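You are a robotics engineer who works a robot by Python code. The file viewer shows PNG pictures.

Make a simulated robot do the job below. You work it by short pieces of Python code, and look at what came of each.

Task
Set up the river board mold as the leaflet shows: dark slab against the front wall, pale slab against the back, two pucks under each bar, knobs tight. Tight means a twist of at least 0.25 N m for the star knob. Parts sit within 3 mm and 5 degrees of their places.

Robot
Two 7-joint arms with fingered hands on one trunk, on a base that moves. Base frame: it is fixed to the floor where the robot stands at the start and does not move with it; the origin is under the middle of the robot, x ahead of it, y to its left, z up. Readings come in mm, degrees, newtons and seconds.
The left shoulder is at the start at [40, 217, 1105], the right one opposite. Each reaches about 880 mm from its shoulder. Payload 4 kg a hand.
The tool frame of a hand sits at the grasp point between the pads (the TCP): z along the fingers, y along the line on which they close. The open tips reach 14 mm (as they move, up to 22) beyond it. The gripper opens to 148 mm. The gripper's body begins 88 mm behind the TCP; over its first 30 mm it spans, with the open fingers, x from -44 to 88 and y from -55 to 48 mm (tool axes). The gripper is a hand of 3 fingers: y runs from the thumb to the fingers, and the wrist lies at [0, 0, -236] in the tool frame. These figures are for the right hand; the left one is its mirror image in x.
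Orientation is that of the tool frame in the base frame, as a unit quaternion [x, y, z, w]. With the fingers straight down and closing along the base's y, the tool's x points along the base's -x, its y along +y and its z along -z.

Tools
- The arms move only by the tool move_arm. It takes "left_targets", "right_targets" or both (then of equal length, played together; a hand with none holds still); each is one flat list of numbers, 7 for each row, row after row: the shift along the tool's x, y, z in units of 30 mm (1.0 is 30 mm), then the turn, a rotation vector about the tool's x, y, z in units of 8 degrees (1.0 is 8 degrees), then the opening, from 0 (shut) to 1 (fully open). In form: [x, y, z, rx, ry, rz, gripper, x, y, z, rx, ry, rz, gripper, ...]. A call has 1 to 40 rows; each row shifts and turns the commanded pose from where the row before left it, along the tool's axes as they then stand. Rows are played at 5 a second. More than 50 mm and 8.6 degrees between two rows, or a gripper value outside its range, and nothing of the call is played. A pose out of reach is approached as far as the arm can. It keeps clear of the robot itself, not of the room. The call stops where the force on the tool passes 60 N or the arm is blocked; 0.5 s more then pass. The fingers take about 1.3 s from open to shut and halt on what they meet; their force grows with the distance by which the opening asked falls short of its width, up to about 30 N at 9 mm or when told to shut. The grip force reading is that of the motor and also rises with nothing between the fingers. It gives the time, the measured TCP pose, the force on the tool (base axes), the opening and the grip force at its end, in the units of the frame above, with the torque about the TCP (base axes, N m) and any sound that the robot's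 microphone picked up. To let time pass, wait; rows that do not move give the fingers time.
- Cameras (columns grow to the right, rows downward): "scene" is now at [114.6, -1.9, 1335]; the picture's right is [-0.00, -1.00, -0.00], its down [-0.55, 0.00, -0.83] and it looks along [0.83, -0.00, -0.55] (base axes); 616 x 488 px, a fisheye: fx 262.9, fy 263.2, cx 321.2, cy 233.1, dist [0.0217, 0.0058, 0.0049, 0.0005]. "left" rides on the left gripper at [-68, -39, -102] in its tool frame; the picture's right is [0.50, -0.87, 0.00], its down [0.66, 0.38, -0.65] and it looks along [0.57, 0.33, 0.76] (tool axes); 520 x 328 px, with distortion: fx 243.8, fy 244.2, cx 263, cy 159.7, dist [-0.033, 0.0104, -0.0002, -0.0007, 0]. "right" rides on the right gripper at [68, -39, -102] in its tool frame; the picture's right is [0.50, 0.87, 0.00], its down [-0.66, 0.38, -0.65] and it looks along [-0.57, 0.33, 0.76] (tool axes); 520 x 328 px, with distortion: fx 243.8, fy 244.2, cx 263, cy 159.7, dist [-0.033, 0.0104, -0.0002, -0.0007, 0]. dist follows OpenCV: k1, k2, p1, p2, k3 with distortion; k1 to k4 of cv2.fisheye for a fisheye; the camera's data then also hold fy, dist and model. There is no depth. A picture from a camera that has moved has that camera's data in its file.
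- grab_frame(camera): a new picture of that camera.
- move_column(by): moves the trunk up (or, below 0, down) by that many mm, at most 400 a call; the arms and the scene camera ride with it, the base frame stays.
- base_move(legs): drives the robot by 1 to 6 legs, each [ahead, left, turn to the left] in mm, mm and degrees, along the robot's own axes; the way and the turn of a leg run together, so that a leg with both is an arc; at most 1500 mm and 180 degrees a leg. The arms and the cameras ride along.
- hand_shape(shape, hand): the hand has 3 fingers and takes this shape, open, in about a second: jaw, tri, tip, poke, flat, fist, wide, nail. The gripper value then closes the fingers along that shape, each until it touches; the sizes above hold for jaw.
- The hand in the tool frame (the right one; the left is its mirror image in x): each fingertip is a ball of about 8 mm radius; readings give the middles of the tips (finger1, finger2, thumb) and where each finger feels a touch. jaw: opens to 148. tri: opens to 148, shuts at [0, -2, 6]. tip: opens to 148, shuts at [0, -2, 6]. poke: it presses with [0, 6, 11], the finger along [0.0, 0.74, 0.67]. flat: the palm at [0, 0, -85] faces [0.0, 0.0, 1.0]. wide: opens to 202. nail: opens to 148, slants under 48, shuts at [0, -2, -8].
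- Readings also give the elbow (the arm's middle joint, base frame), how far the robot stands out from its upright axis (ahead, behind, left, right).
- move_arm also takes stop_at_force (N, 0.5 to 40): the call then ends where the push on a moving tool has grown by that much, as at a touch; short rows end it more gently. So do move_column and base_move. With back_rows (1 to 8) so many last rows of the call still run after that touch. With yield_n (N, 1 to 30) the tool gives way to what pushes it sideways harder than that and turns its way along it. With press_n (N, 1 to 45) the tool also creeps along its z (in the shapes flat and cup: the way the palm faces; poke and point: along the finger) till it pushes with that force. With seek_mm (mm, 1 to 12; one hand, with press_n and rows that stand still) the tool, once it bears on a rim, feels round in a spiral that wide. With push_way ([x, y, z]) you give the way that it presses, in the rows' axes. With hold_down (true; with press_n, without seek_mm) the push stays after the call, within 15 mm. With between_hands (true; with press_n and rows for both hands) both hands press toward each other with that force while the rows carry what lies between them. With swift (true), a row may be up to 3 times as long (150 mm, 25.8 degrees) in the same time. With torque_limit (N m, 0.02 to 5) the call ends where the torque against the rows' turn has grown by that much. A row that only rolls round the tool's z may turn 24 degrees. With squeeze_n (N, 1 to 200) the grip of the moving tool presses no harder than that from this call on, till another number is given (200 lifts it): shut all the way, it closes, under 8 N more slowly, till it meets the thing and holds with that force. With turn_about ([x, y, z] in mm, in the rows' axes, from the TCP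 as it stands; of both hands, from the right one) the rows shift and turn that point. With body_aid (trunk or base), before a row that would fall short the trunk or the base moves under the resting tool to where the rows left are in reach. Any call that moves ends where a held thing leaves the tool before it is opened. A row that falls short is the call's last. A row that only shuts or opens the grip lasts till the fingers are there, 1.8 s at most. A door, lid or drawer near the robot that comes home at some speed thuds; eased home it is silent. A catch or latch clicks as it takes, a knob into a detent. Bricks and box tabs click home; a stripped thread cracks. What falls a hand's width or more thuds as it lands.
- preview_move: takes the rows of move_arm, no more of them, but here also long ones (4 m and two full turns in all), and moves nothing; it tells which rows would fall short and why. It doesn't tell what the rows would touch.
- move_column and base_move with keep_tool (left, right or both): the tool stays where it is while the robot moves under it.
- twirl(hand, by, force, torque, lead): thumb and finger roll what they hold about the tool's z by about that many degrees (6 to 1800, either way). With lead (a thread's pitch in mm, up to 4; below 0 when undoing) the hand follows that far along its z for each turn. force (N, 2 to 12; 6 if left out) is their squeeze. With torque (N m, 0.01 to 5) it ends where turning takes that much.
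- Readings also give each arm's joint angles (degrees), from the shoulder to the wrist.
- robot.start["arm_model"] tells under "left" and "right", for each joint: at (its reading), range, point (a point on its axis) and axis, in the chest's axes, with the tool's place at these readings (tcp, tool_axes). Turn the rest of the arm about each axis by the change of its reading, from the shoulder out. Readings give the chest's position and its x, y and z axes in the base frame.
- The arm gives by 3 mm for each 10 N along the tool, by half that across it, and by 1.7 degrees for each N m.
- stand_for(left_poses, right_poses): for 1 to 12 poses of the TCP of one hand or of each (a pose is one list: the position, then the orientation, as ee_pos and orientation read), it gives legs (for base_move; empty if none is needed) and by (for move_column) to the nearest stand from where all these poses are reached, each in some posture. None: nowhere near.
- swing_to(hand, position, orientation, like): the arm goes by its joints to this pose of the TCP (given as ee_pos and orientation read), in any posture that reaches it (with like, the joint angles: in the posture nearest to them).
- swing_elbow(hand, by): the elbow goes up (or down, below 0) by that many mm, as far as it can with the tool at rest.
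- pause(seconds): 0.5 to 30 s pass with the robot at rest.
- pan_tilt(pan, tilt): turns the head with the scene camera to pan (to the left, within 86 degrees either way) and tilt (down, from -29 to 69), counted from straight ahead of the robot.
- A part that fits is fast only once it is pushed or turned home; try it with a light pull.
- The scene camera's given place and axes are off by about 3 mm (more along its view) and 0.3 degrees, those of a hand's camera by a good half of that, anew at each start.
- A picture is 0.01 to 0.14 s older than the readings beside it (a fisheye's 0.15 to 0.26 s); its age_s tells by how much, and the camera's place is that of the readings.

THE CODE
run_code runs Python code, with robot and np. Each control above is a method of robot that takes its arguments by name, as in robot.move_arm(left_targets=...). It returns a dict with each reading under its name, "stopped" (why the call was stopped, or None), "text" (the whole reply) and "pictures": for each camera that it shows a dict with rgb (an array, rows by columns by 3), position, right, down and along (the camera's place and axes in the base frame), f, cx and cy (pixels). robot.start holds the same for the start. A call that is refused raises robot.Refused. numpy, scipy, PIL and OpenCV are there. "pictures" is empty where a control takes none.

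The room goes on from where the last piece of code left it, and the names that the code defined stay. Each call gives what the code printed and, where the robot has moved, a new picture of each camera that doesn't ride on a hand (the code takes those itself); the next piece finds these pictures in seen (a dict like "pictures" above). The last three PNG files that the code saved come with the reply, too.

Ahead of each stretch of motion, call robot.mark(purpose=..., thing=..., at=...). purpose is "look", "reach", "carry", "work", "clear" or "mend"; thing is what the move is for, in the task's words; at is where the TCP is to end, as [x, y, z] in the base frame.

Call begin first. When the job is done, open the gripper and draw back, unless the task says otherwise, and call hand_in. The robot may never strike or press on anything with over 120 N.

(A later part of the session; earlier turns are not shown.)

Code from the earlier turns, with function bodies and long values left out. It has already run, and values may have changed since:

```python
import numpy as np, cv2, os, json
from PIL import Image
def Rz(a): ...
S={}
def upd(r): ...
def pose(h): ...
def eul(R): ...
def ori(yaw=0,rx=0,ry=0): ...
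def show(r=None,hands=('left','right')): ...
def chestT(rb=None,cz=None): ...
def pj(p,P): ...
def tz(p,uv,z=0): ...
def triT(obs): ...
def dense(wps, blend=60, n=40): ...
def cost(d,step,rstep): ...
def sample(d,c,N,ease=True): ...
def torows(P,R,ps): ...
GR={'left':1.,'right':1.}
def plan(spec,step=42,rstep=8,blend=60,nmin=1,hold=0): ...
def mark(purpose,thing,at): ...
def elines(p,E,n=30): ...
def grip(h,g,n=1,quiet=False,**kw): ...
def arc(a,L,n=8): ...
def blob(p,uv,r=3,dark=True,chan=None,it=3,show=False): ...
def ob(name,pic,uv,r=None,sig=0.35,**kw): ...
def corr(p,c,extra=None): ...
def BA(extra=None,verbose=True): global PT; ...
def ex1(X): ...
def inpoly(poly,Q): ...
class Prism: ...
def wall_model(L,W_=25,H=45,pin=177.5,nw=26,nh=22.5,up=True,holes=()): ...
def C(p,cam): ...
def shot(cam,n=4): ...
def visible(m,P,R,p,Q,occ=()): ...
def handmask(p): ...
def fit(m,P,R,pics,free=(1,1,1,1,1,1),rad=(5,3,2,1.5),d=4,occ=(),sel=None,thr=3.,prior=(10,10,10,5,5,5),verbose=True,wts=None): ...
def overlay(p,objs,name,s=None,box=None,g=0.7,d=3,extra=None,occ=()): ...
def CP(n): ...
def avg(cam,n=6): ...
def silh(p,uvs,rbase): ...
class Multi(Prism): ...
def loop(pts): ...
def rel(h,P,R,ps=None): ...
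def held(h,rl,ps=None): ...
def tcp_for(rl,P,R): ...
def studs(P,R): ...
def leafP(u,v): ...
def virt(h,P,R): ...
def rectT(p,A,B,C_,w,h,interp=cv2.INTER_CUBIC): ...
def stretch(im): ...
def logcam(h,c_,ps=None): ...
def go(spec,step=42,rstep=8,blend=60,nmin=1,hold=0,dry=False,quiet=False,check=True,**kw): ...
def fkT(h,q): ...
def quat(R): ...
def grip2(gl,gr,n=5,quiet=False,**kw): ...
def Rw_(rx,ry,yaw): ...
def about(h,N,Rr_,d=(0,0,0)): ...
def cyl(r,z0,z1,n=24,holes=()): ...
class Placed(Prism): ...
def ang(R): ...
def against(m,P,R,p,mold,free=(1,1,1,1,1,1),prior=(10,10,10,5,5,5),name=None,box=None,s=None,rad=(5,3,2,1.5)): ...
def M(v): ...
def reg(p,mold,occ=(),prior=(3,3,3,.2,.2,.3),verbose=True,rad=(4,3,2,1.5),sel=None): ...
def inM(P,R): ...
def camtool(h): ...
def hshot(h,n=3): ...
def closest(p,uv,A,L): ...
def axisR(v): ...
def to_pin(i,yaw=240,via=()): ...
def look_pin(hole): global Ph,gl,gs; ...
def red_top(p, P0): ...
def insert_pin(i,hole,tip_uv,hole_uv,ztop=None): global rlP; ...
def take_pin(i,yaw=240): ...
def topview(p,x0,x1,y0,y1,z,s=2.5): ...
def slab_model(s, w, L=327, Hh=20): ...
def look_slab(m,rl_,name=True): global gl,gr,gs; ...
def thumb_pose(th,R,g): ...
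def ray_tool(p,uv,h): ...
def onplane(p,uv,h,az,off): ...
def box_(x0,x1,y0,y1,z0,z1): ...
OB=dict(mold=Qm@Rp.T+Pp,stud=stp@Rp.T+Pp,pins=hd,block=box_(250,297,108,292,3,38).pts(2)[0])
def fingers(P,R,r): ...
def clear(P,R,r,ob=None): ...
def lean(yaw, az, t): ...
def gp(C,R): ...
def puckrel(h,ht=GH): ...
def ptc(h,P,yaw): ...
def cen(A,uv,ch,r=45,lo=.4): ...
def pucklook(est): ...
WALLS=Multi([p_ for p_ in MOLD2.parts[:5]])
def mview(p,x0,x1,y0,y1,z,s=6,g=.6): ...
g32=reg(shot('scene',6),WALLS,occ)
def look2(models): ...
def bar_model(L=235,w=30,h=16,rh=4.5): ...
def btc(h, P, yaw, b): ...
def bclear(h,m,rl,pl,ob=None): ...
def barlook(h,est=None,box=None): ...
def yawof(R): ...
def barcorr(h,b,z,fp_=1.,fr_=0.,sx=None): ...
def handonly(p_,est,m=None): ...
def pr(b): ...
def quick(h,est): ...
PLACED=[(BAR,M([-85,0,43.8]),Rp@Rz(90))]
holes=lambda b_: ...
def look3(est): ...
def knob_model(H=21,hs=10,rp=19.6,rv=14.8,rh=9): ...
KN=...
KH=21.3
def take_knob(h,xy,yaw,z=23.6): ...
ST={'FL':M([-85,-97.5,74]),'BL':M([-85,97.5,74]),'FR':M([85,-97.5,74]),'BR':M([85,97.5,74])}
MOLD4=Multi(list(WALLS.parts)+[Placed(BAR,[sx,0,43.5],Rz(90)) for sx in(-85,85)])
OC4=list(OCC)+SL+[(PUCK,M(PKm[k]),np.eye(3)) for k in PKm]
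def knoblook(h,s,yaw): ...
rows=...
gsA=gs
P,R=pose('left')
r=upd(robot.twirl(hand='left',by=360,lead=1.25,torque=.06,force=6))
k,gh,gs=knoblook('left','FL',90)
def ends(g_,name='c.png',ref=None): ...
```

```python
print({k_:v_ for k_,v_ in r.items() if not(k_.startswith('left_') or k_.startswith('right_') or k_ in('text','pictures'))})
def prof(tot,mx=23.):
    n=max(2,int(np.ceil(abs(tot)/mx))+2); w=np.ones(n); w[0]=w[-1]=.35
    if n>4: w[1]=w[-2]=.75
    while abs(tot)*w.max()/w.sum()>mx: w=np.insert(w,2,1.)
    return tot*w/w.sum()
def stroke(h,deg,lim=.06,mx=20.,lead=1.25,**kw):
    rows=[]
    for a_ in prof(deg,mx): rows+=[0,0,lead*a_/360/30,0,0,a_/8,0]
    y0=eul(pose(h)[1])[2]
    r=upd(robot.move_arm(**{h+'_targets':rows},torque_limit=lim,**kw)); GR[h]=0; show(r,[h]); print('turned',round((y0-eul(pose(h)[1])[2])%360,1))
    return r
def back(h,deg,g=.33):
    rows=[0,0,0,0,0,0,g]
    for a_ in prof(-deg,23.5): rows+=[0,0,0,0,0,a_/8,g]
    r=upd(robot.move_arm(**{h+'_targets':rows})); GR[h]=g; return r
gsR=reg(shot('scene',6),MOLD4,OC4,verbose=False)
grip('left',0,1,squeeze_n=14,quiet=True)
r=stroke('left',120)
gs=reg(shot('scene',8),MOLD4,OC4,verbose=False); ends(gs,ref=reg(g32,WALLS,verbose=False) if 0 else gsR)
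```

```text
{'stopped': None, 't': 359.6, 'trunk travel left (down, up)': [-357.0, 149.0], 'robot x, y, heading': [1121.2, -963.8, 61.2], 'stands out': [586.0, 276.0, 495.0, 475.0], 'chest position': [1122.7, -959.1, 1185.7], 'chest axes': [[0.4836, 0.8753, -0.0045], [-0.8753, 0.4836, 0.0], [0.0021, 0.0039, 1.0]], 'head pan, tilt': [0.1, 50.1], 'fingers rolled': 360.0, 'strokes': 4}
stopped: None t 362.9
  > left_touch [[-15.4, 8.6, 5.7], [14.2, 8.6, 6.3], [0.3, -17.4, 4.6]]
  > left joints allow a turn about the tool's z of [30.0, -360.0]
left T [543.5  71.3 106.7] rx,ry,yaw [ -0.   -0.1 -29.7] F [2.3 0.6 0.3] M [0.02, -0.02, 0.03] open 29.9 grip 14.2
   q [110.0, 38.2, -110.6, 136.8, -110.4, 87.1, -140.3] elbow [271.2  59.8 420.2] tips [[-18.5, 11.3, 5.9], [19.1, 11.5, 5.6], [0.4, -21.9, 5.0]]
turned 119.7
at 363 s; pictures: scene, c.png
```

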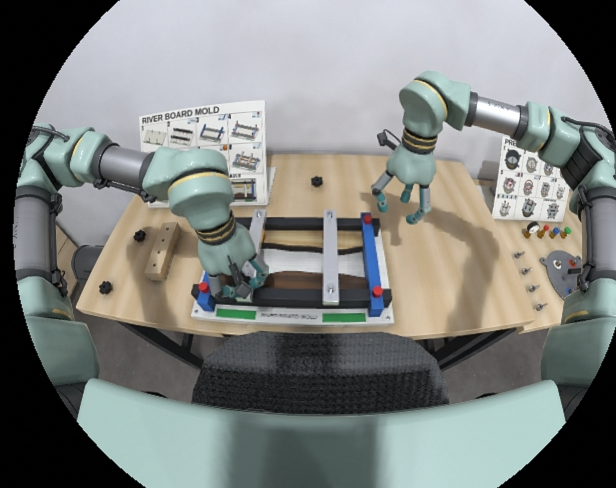

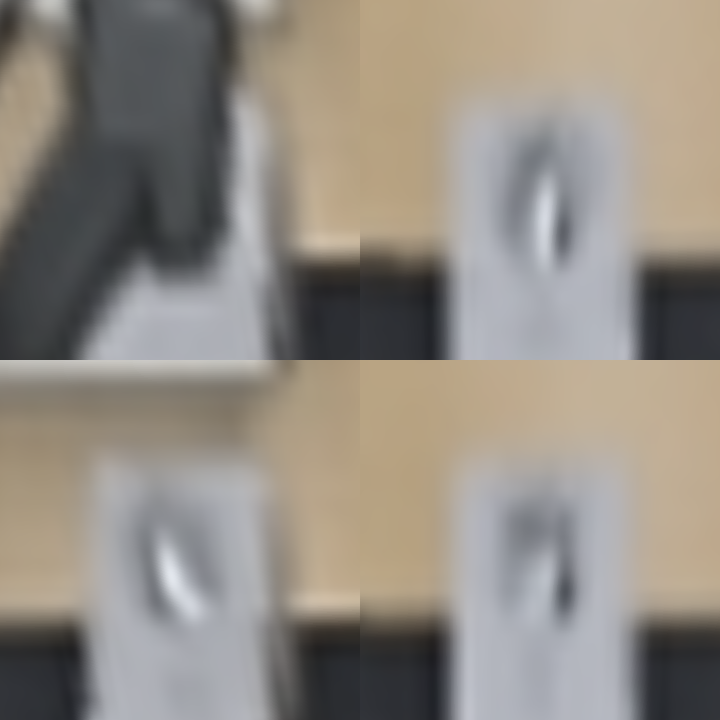

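```python
gsR=gs
back('left',300); 
hA=reg(hshot('left'),MOLD4,OC4,prior=(2,2,2,.1,.1,.1),verbose=False)
k,gh,gs=knoblook('left','FL',270)
grip('left',0,1,squeeze_n=14,quiet=True)
r=stroke('left',300)
gs=reg(shot('scene',8),MOLD4,OC4,verbose=False); ends(gs,ref=gsR)
```

```text
fit [628.  166.7  20.6] rx,ry,yaw [0.58, 0.33, -0.13] n [1201] med 0.22 sd [0.08, 0.18, 0.25, 0.1, 0.08, 0.05]
fit [628.6 167.3  21.7] rx,ry,yaw [0.13, -0.28, -0.26] n [835] med 0.28 sd [0.05, 0.06, 0.07, 0.04, 0.03, 0.03]
fit [542.9  69.4  85.6] rx,ry,yaw [0.0, 0.0, -87.4] n [104, 55] med 0.26 sd [0.13, 0.22, 0.32, 0.0, 0.0, 0.39]
knob-stud [ 0.3 -0.2 -8.6] tcp-stud [ 0.8  1.4 12.6]
stopped: None t 373.0
  > left_touch [[-15.3, 8.6, 5.3], [15.1, 8.5, 6.3], [0.1, -16.7, 5.6]]
  > left joints allow a turn about the tool's z of [30.0, -360.0]
left T [542.5  70.4 105.1] rx,ry,yaw [  0.    0.  -29.7] F [ 0.5 -1.1 -1.2] M [0.0, -0.02, 0.04] open 30.4 grip 14.1
   q [109.8, 37.9, -110.7, 136.8, -110.7, 87.0, -139.9] elbow [275.4  57.5 421.9] tips [[-19.2, 11.0, 5.0], [19.3, 11.4, 6.1], [0.7, -21.9, 5.3]]
turned 300.0
at 373 s; pictures: scene, a.png, b.png, c.png
```

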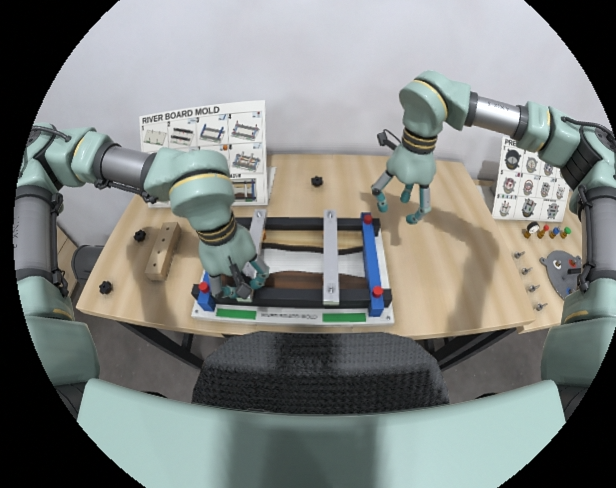

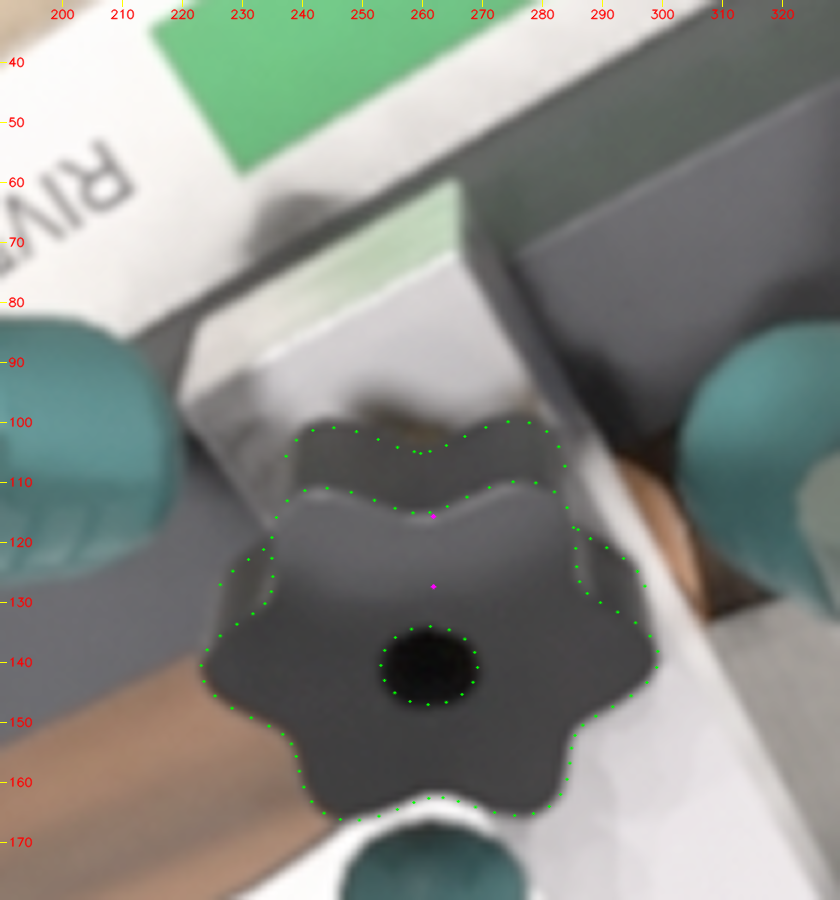

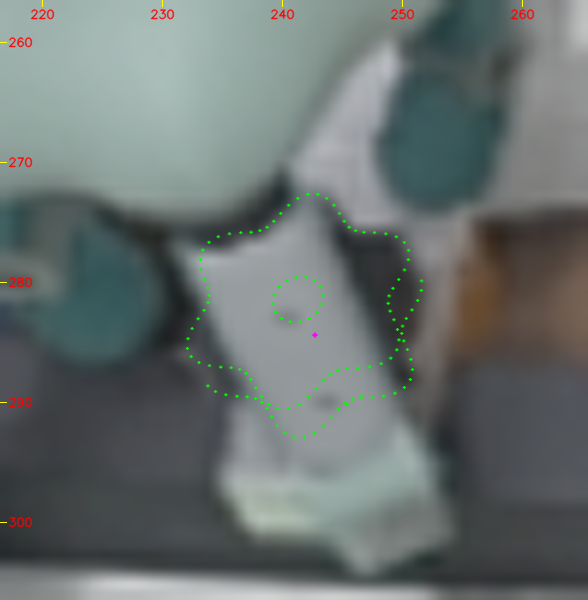

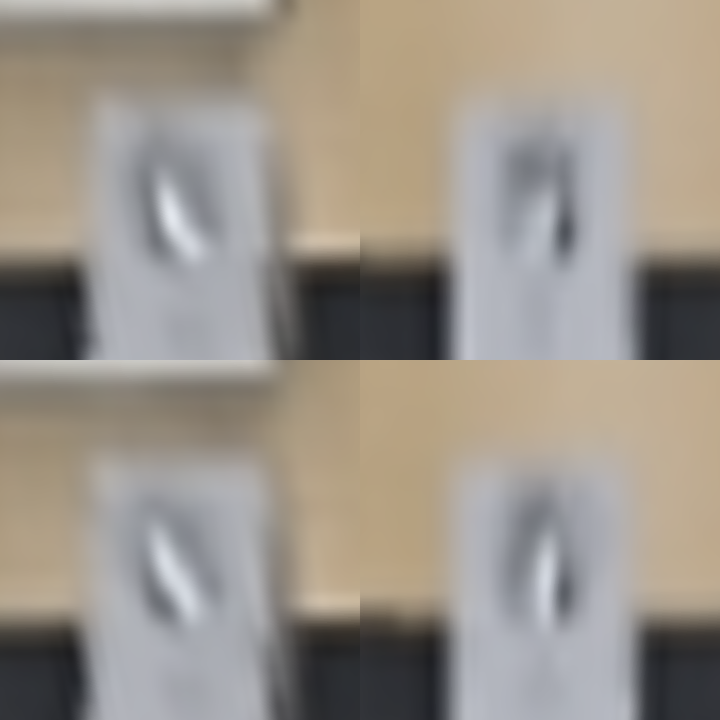

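```python
def kheight(h,s,p_=None):
    gh=reg(p_ or hshot(h),MOLD4,OC4,prior=(2,2,2,.1,.1,.1),verbose=False); P,R=pose(h)
    u=blob(gh,pj(gh,np.array([[*ST[s][:2],P[2]-.5]]))[0],10); zs=np.arange(70,100,.05)
    e=np.linalg.norm(pj(gh,np.array([[*ST[s][:2],20.2+z] for z in zs]))-u,axis=1); print('knob top z',zs[e.argmin()].round(2),'off',e.min().round(1),u); return gh
kheight('left','FL',hA)
back('left',300); gh=kheight('left','FL')
grip('left',0,1,squeeze_n=14,quiet=True)
r=stroke('left',300)
gs=reg(shot('scene',8),MOLD4,OC4,verbose=False); ends(gs,ref=gsR)
```

```text
knob top z 86.7 off 0.6 (np.float64(261.06), np.float64(141.01))
knob top z 85.65 off 0.6 (np.float64(260.64), np.float64(141.21))
stopped: None t 384.0
  > left_touch [[-15.3, 7.8, 6.1], [14.0, 9.6, 5.8], [0.1, -17.4, 6.1]]
  > left joints allow a turn about the tool's z of [30.0, -360.0]
left T [542.8  69.9 104.3] rx,ry,yaw [ -0.1   0.1 -29.9] F [-2.1 -0.6 -0.4] M [-0.01, -0.03, 0.02] open 28.9 grip 13.9
   q [110.3, 37.6, -111.3, 136.7, -110.3, 86.5, -139.8] elbow [275.9  59.3 419.5] tips [[-19.6, 10.4, 6.0], [18.8, 11.8, 6.6], [0.0, -22.5, 6.0]]
turned 300.0
at 384 s; pictures: scene, c.png
```

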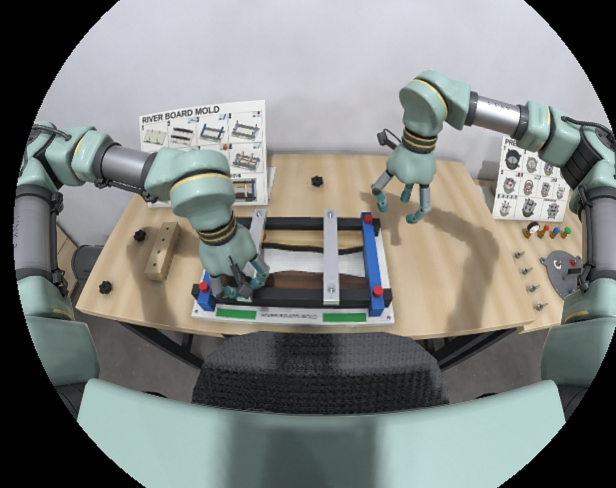

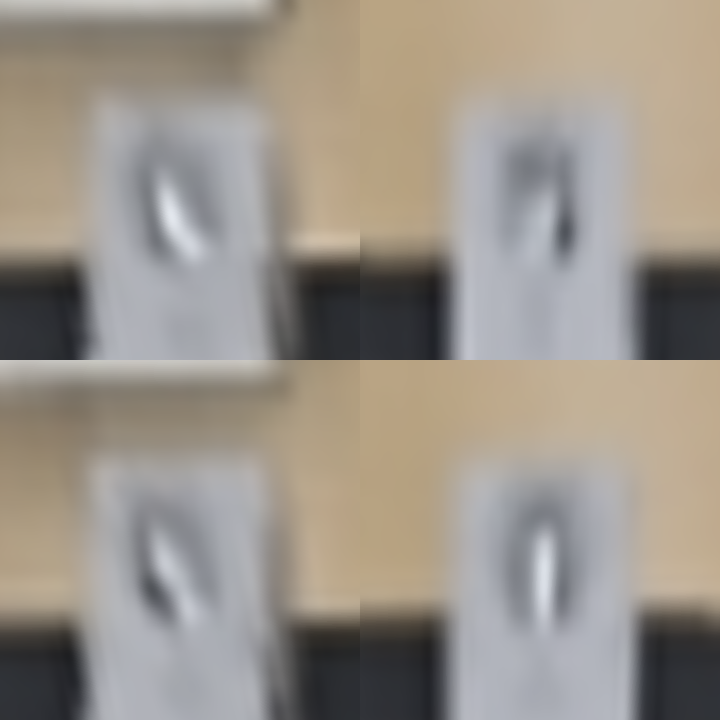

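```python
back('left',300); gh=kheight('left','FL')
grip('left',0,1,squeeze_n=14,quiet=True)
r=stroke('left',300)
gs=reg(shot('scene',8),MOLD4,OC4,verbose=False); ends(gs,ref=gsR)
```

```text
knob top z 84.65 off 0.7 (np.float64(261.77), np.float64(142.23))
stopped: None t 393.7
  > left_touch [[-14.6, 8.0, 5.8], [14.5, 7.6, 5.5], [-0.2, -17.0, 6.3]]
  > left joints allow a turn about the tool's z of [30.0, -360.0]
left T [543.2  69.9 101.8] rx,ry,yaw [ -0.2   0.  -29.8] F [ 1.3 -0.9  0.1] M [0.02, -0.06, 0.09] open 27.2 grip 14.2
   q [110.3, 37.6, -111.7, 136.7, -110.3, 86.1, -139.7] elbow [276.1  56.7 421.7] tips [[-19.0, 10.8, 7.1], [20.2, 11.5, 5.9], [0.6, -21.9, 6.7]]
turned 300.1
at 394 s; pictures: scene, c.png
```

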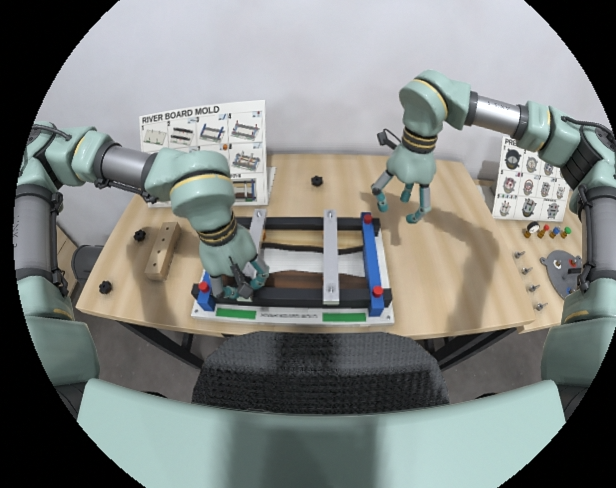

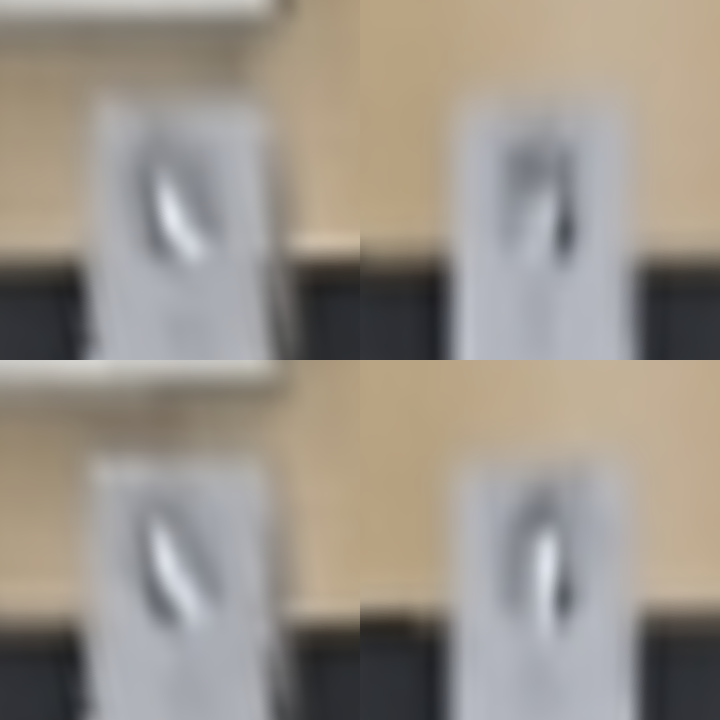

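```python
back('left',300); gh=kheight('left','FL')
overlay(gh,PLACED,'a.png',box=(200,150,420,328),s=5)
grip('left',0,1,squeeze_n=20,quiet=True); M0=np.array(S['left_moment']); print(M0)
r=stroke('left',240,lim=.12,mx=10)
gs=reg(shot('scene',8),MOLD4,OC4,verbose=False); ends(gs,ref=gsR)
```

```text
knob top z 83.5 off 0.6 (np.float64(262.29), np.float64(141.39))
[-0.  0.  0.]
stopped: stopped in row 4 (left hand): the torque grew by the amount asked; the commanded pose is now the measured one t 402.0
  > left_touch [[-14.6, 8.9, 4.6], [15.1, 9.9, 5.3], [0.1, -16.3, 5.1]]
  > left joints allow a turn about the tool's z of [310.0, -80.0]
  > stopped in row 4 (left hand) the torque grew by the amount asked; the commanded pose is now the measured one
left T [543.5  70.5 101.9] rx,ry,yaw [  -0.2    0.2 -112.3] F [-0.  -0.4  0. ] M [-0.02, -0.01, 0.07] open 29.9 grip 20.0
   q [80.7, 39.1, -75.2, 136.8, -133.5, 126.7, 119.5] elbow [271.1  65.9 281.5] tips [[-18.8, 10.8, 4.8], [19.2, 10.8, 5.3], [0.4, -21.9, 4.2]]
turned 22.7
at 402 s; pictures: scene, a.png, c.png
```

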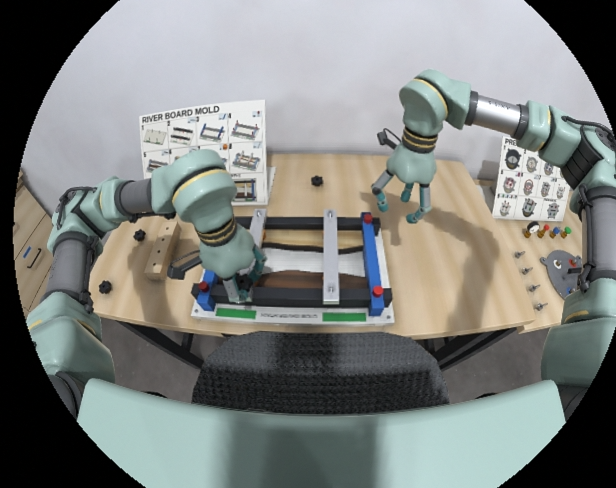

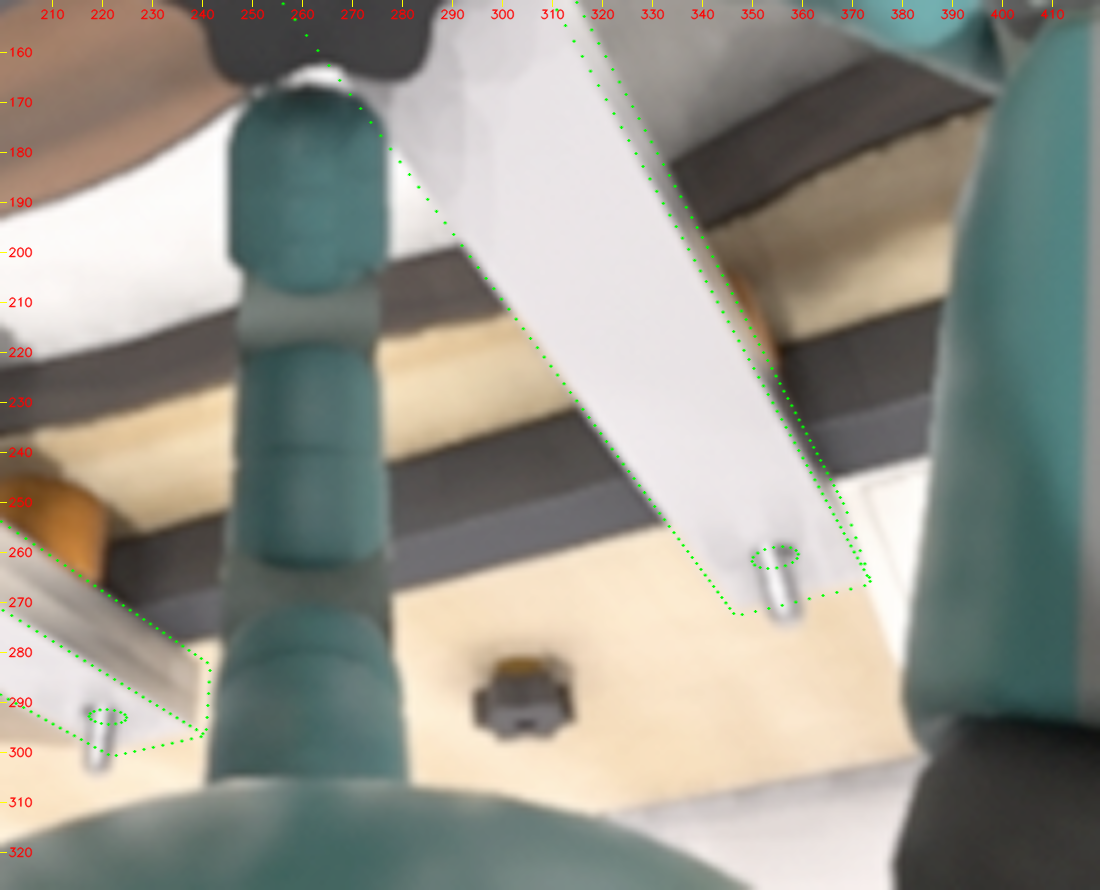

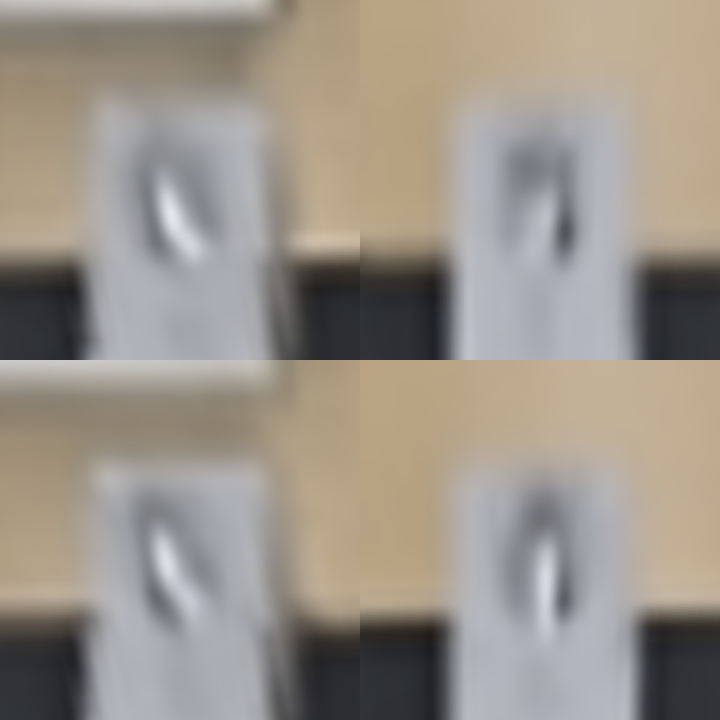

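```python
r=stroke('left',90,lim=.31,mx=5)
print(r['left_moment'],r.get('left_mean force'))
ghT=reg(hshot('left'),MOLD4,OC4,prior=(2,2,2,.1,.1,.1),verbose=False)
overlay(ghT,PLACED,'a.png',box=(180,50,500,328),s=3)
gs=reg(shot('scene',8),MOLD4,OC4,verbose=False); ends(gs,ref=gsR)
```

```text
stopped: stopped in row 8 (left hand): the torque grew by the amount asked; the commanded pose is now the measured one t 404.9
  > left_touch [[-15.6, 9.3, 5.5], [14.0, 8.4, 4.9], [0.8, -17.0, 4.5]]
  > left joints allow a turn about the tool's z of [280.0, -110.0]
  > stopped in row 8 (left hand) the torque grew by the amount asked; the commanded pose is now the measured one
left T [543.4  70.4 101.9] rx,ry,yaw [  -0.1   -0.1 -141.3] F [ 1.1 -1.   0.1] M [0.02, 0.02, 0.33] open 30.0 grip 20.2
   q [84.5, 39.8, -79.9, 136.7, -129.5, 120.7, 93.8] elbow [266.4  66.  304.4] tips [[-17.9, 11.4, 4.5], [20.2, 10.4, 5.0], [0.4, -21.9, 4.2]]
turned 29.0
[0.03, 0.01, 0.33] None
at 405 s; pictures: scene, a.png, c.png
```

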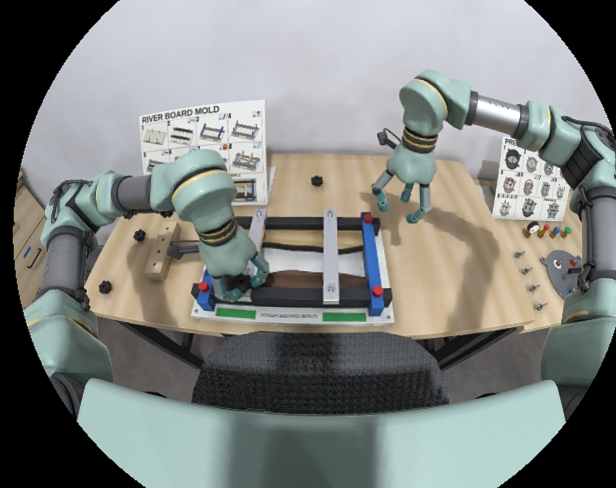

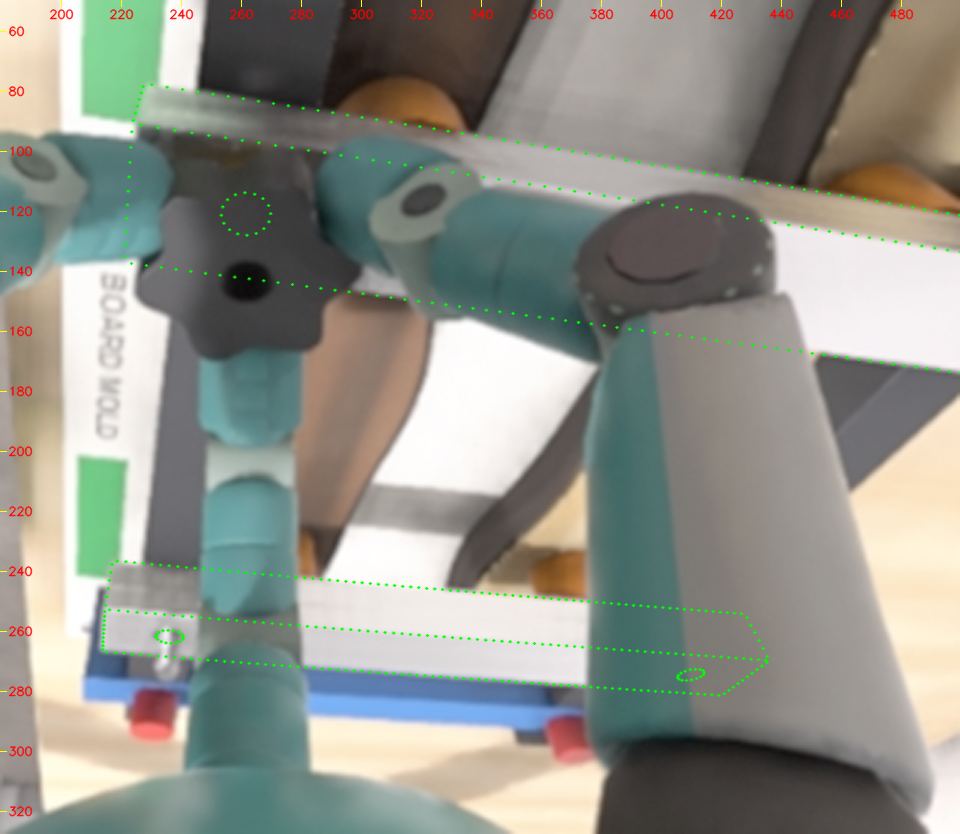

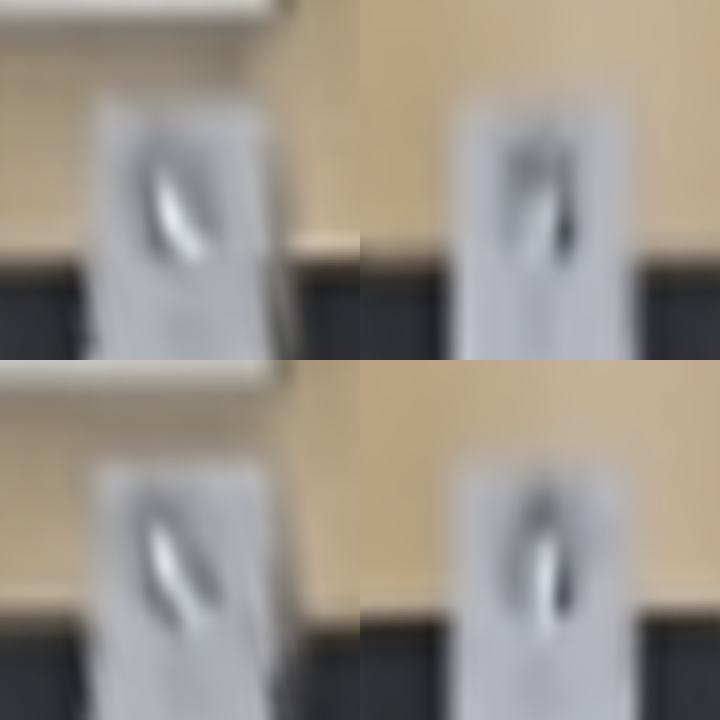

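```python
KNOB=knob_model(22,12,19.6,14.8,9)
DONE={'FL':(KNOB,M([-85,-97.5,61.5]),Rz(43))}
def addob(): OB['knobs']=np.concatenate([cyl(20,10,22).pts(2)[0]+DONE[k][1] for k in DONE])
addob()
Gk=KN['K3'][0]+[0,0,KH]
mark('clear','star knob',pose('left')[0]+[0,0,45])
grip('left',.34,1,quiet=True)
P,R=pose('left')
sp={'left':[(P+[0,0,42],R,.34,.7),(P+[-60,30,50],R,.34),(Gk+[60,-28,95],ori(215),.34),(Gk+[0,0,36],ori(215),.34)]}
pl=go(sp,dry=True,step=40); cc=[min(clear(P_,R_,33).values()) for P_,R_,g in pl['left']]; print(cc,clear(Gk,ori(215),33))
mark('reach','star knob',Gk)
go(sp,step=40)
def see_knob(h,key):
    p_=hshot(h); k=fit(KNOB,KN[key][0]+[0,0,.5],Rz(KN[key][1]),[p_],free=(1,1,0,0,0,1),d=1.5,prior=(10,10,10,5,5,15))
    overlay(p_,[(KNOB,*k)],'a.png',box=(180,40,340,180),s=5); return k
k=see_knob('left','K3')
```

```text
14 rows: every row is in reach
left fingertips at the last pose, as now bent (base frame): [[874.0, -266.0, 913.0], [932.0, -259.0, 914.0], [898.0, -213.0, 914.0]]
[5.4, 23.3, 30.4, 46.5, 68.6, 64.7, 71.9, 81.2, 78.5, 72.2, 65.1, 48.6, 43.4, 45.8] {'mold': 190.0, 'stud': 315.7, 'pins': 194.6, 'block': 28.3, 'pucks': 304.9, 'leaf': 90.9, 'bar1': 304.5, 'bar2': 474.5, 'knobs': 348.3}
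stopped: None t 410.5
  > left joints allow a turn about the tool's z of [180.0, -180.0]
left T [154.6 248.4  61.3] rx,ry,yaw [   0.3   -0.2 -145.2] F [-1.4 -0.3  0. ] M [0.02, -0.01, 0.0] open 52.0 grip 0.0
   q [87.5, 62.2, -90.9, 65.8, -122.4, 104.3, 5.5] elbow [167.4 -36.5 318.5] tips [[-29.0, 17.0, 6.0], [28.2, 16.0, 6.1], [-0.1, -33.4, 6.7]]
fit [153.6 249.9   3. ] rx,ry,yaw [0.0, 0.0, 36.21] n [110] med 0.18 sd [0.07, 0.07, 0.0, 0.0, 0.0, 0.44]
at 411 s; pictures: scene, a.png
```

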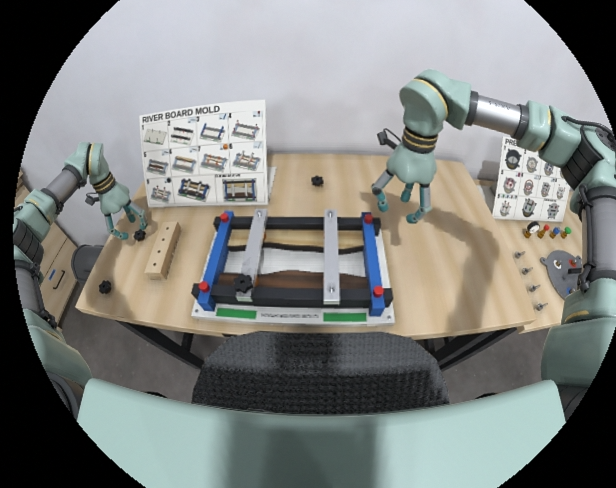

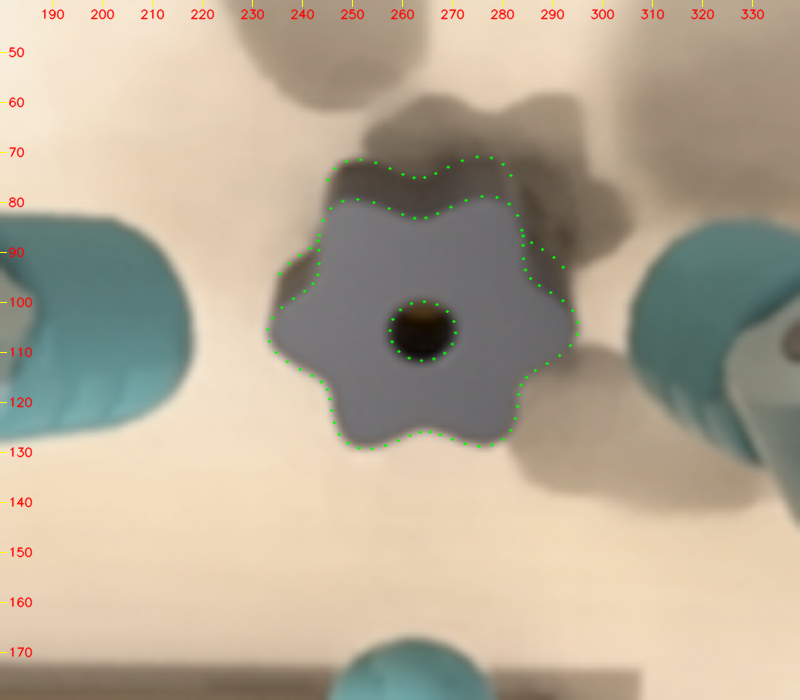

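```python
RK=take_knob('left',(154.0,249.8),216,z=23.2)
assert 26<S['left_opening']<34 and len(S['left_touch'])==3
P,R=pose('left'); Hk=ST['BL']+[0,0,31]
sp={'left':[(P+[0,0,45],R,0),(P+[45,2,112],R,0),(Hk+[-50,0,15],R,0),(Hk,ori(216),0,.5)]}
pl=go(sp,dry=True,step=38); print([min(clear(P_,R_,23).values()) for P_,R_,g in pl['left']])
mark('carry','star knob',Hk-[0,0,20])
go(sp,step=38)
k,gh,gs=knoblook('left','BL',216)
```

```text
stopped: None t 413.2
  > left_mean force [0.05, -0.12, 0.17]
  > left_touch [[-12.7, 8.0, 5.5], [15.0, 8.2, 5.4], [0.1, -17.1, 4.5]]
  > right_mean force [0.09, -0.18, -0.06]
  > left joints allow a turn about the tool's z of [180.0, -170.0]
left T [153.9 251.8  22.6] rx,ry,yaw [  -0.2    0.  -143.9] F [ 0.  -0.7 -0.6] M [-0.02, 0.01, 0.04] open 30.6 grip 13.8
   q [82.3, 60.9, -89.7, 63.5, -121.0, 99.1, 8.3] elbow [174.8 -32.4 296.8] tips [[-18.7, 10.9, 5.4], [19.6, 10.4, 5.0], [0.2, -22.3, 4.0]]
fit [151.9 251.7   3.6] rx,ry,yaw [-0.71, 2.04, -143.41] n [61] med 0.13 sd [0.63, 0.3, 0.51, 0.96, 0.88, 0.69]
in hand [-1.6 -1.  19. ] [1.9 0.7] tips centre (array([ 0.3, -0.3]), np.float64(22.04117619024375))
15 rows: every row is in reach
left fingertips at the last pose, as now bent (base frame): [[1231.0, -436.0, 978.0], [1269.0, -431.0, 978.0], [1245.0, -401.0, 978.0]]
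[43.9, 58.3, 66.2, 78.2, 83.8, 84.8, 86.1, 71.2, 62.1, 62.8, 52.2, 29.6, 20.9, 17.8, 20.3]
stopped: None t 417.4
  > left_touch [[-14.8, 8.4, 5.7], [14.8, 8.6, 4.6], [-0.3, -16.7, 4.8]]
  > left joints allow a turn about the tool's z of [230.0, -140.0]
left T [541.  262.9 124.2] rx,ry,yaw [  -0.1    0.1 -143.8] F [-0.8  0.1 -0.4] M [-0.01, 0.0, -0.01] open 30.6 grip 14.2
   q [91.0, 30.9, -84.5, 91.7, -129.1, 118.1, 57.0] elbow [315.3  94.5 334.1] tips [[-18.7, 10.9, 5.4], [19.6, 10.4, 5.0], [0.2, -22.3, 4.0]]
fit [628.  166.8  20.4] rx,ry,yaw [0.46, 0.15, -0.15] n [1498] med 0.21 sd [0.07, 0.16, 0.2, 0.09, 0.06, 0.04]
fit [627.1 165.3  22. ] rx,ry,yaw [-0.2, -0.05, -0.54] n [473] med 0.26 sd [0.12, 0.08, 0.11, 0.07, 0.05, 0.04]
fit [541.1 263.7 102.8] rx,ry,yaw [0.0, 0.0, -143.39] n [62, 9] med 0.19 sd [0.26, 0.08, 0.37, 0.0, 0.0, 0.46]
knob-stud [-2.3 -0.9  8.6] tcp-stud [-2.4 -1.8 30. ]
at 417 s; pictures: scene, a.png, b.png
```

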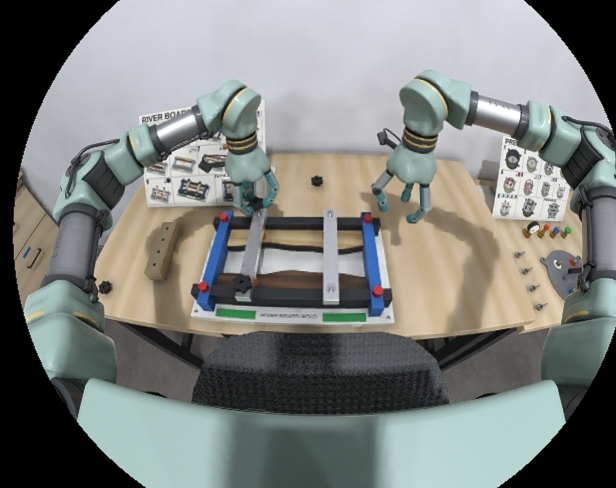

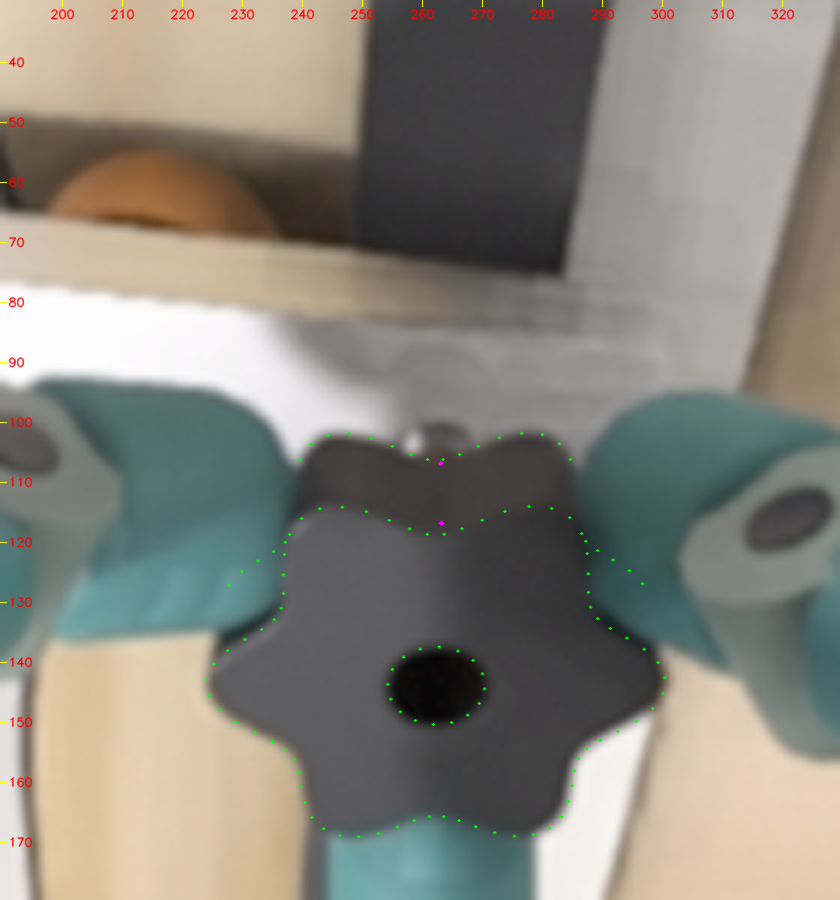

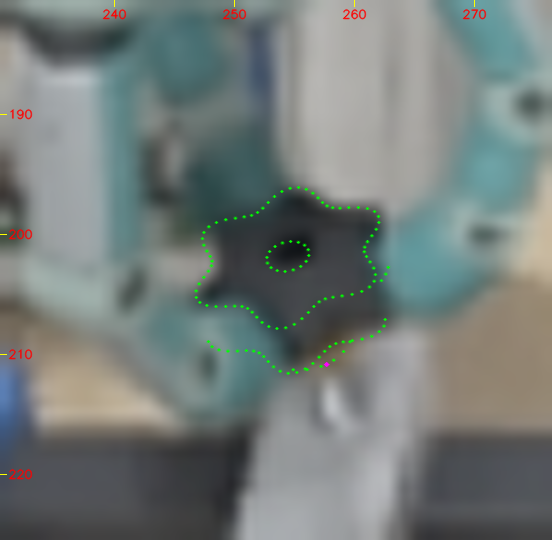

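```python
P,R=pose('left')
r=go({'left':[(P+[1.9,.5,-4],R,0,.2),(P+[1.9,.5,-20],R,0,.1)]},stop_at_force=3.5,blend=0)
print(pose('left')[0]-P)
k,gh,gs=knoblook('left','BL',216)
```

```text
stopped: stopped in row 6 (left hand): the force on the tool changed by as much as was asked; the commanded pose now lies on the row's line, as far along as the tool got t 419.4
  > left_touch [[-14.2, 7.4, 5.2], [15.3, 8.5, 4.7], [0.3, -17.4, 5.7]]
  > left joints allow a turn about the tool's z of [240.0, -130.0]
  > stopped in row 6 (left hand) the force on the tool changed by as much as was asked; the commanded pose now lies on the row's line, as far along as the tool got
left T [544.6 264.1 105.8] rx,ry,yaw [  -0.1    0.1 -143.8] F [-0.5 -0.8  1.7] M [0.0, 0.0, 0.02] open 30.9 grip 13.7
   q [89.1, 30.5, -84.7, 91.5, -129.8, 116.5, 57.9] elbow [315.6  96.6 322. ] tips [[-18.7, 10.9, 5.4], [18.8, 10.5, 4.4], [0.2, -22.3, 4.0]]
[  3.6   1.2 -18.4]
fit [628.2 166.9  20.4] rx,ry,yaw [0.44, 0.14, -0.16] n [1465] med 0.2 sd [0.07, 0.15, 0.2, 0.09, 0.06, 0.04]
fit [628.3 165.6  20.6] rx,ry,yaw [-0.24, -0.07, -0.56] n [447] med 0.27 sd [0.13, 0.08, 0.11, 0.06, 0.05, 0.04]
fit [543.6 264.3  85.7] rx,ry,yaw [0.0, 0.0, -143.75] n [57, 10] med 0.12 sd [0.3, 0.08, 0.38, 0.0, 0.0, 0.48]
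knob-stud [ 0.2 -0.4 -8.5] tcp-stud [ 1.2 -0.6 11.6]
at 419 s; pictures: scene, a.png, b.png
```

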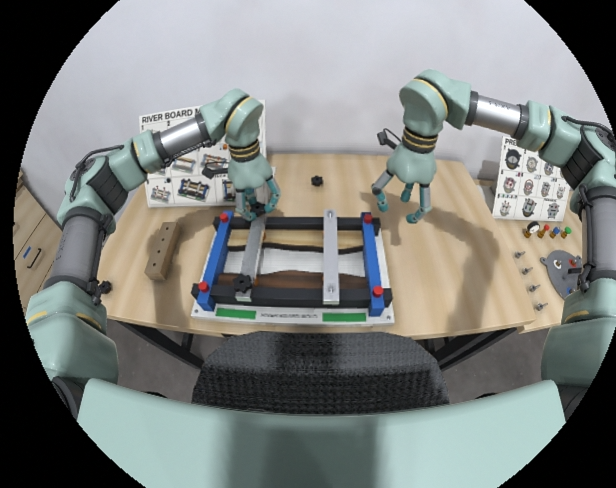

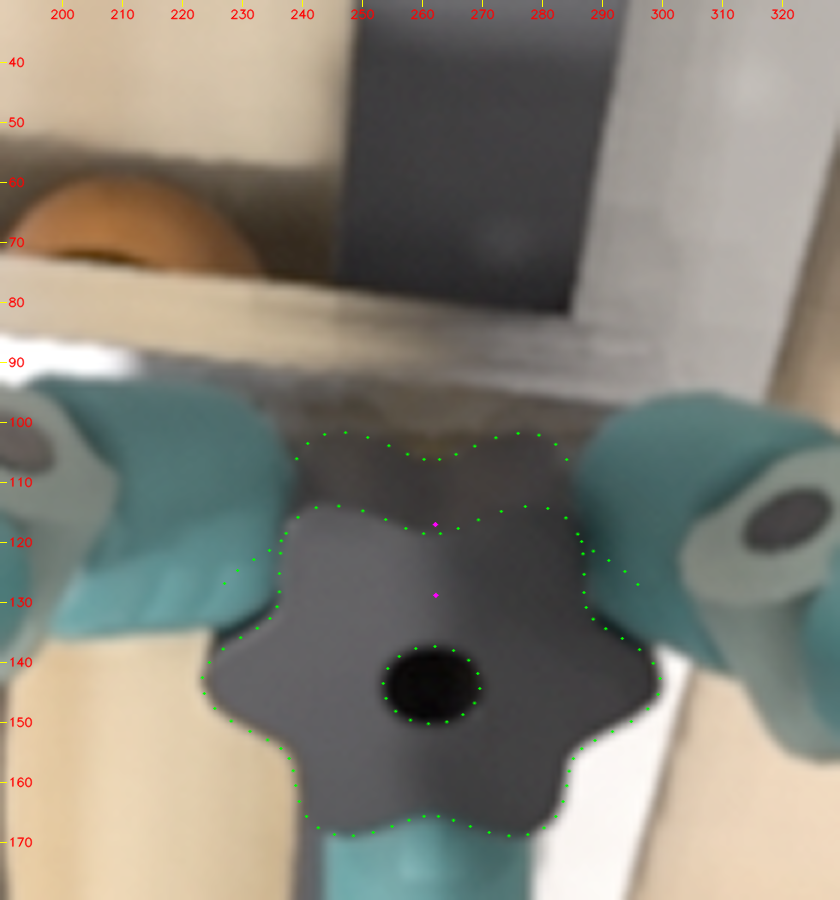

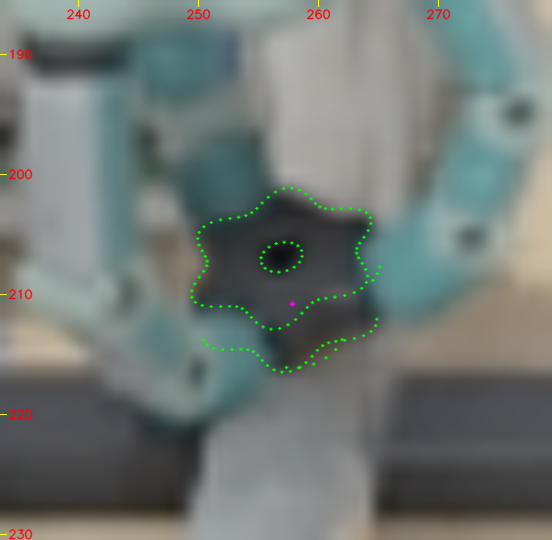

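```python
def room(h,r): return r[h+" joints allow a turn about the tool's z of"]
def run_down(h,s,first,n=6,sw=300):
    r=stroke(h,first,lim=.15,lead=0,press_n=3.5)
    for i in range(n):
        if r['stopped']: break
        back(h,sw); kheight(h,s)
        grip(h,0,1,squeeze_n=20,quiet=True)
        r=stroke(h,sw,lim=.13)
    return r
mark('work','star knob',pose('left')[0]-[0,0,4])
r=run_down('left','BL',204,n=4)
print(room('left',r))
```

```text
stopped: None t 422.5
  > left_touch [[-13.5, 7.7, 5.3], [14.7, 8.8, 5.2], [1.1, -17.4, 5.7]]
  > left joints allow a turn about the tool's z of [30.0, -340.0]
left T [544.3 266.1 106. ] rx,ry,yaw [ 0.1  0.1 11.9] F [-1.2 -1.2  4.8] M [0.02, -0.01, 0.03] open 31.5 grip 14.1
   q [103.8, 28.9, -108.6, 91.6, -106.2, 93.2, -136.7] elbow [324.7  94.4 393.4] tips [[-18.7, 10.9, 5.4], [20.0, 11.0, 4.9], [0.2, -22.3, 4.0]]
turned 204.2
knob top z 84.9 off 0.8 (np.float64(263.15), np.float64(143.64))
stopped: None t 433.1
  > left_touch [[-14.1, 9.5, 5.1], [14.0, 9.1, 5.1], [0.2, -16.6, 5.3]]
  > left joints allow a turn about the tool's z of [30.0, -340.0]
left T [543.7 264.4 102.8] rx,ry,yaw [-0.1  0.3 11.9] F [-1.  -0.2  1. ] M [0.02, -0.04, 0.08] open 31.4 grip 20.3
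   q [103.9, 28.7, -109.5, 91.3, -105.6, 92.5, -136.5] elbow [326.   93.2 400.3] tips [[-16.7, 11.5, 5.3], [18.2, 10.6, 5.3], [0.3, -21.7, 5.1]]
turned 299.8
knob top z 84.3 off 1.1 (np.float64(262.98), np.float64(145.44))
stopped: None t 443.3
  > left_touch [[-14.5, 9.4, 4.7], [13.5, 9.7, 6.0], [0.5, -17.4, 5.1]]
  > left joints allow a turn about the tool's z of [30.0, -340.0]
left T [544.7 264.2 101.7] rx,ry,yaw [ 0.2  0.2 11.9] F [-0.3 -1.8  1.1] M [-0.0, -0.01, 0.0] open 31.1 grip 14.7
   q [104.9, 28.6, -110.5, 91.6, -104.7, 91.6, -136.2] elbow [327.4  93.5 400.3] tips [[-18.7, 12.4, 4.9], [18.8, 11.4, 5.6], [0.4, -22.5, 5.0]]
turned 300.2
knob top z 83.3 off 0.8 (np.float64(263.2), np.float64(144.71))
stopped: None t 453.2
  > left_touch [[-13.9, 9.3, 4.9], [13.6, 9.1, 6.3], [-0.2, -17.2, 4.8]]
  > left joints allow a turn about the tool's z of [30.0, -340.0]
left T [543.  265.6  98.8] rx,ry,yaw [-0.   0.4 11.7] F [-2.1  0.5  0.5] M [-0.01, 0.02, 0.03] open 31.0 grip 19.8
   q [104.0, 28.6, -110.5, 91.6, -105.2, 91.0, -135.9] elbow [325.2  96.8 400.8] tips [[-18.6, 11.8, 5.6], [17.8, 12.0, 6.0], [0.0, -22.0, 5.1]]
turned 300.4
knob top z 82.6 off 1.3 (np.float64(263.03), np.float64(146.19))
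stopped: None t 463.0
  > left_touch [[-14.2, 8.1, 6.5], [14.6, 8.1, 5.4], [-0.8, -17.0, 5.5]]
  > left joints allow a turn about the tool's z of [30.0, -340.0]
left T [544.9 264.5  97.8] rx,ry,yaw [-0.3  0.4 12.1] F [-0.5 -1.3  1.3] M [-0.06, -0.07, 0.06] open 27.1 grip 13.8
   q [104.7, 28.2, -111.1, 91.2, -104.1, 91.1, -136.1] elbow [327.3  94.9 397.9] tips [[-19.4, 11.3, 6.1], [20.3, 10.6, 5.3], [-0.5, -22.0, 6.0]]
turned 300.2
[30.0, -340.0]
at 463 s; pictures: scene
```

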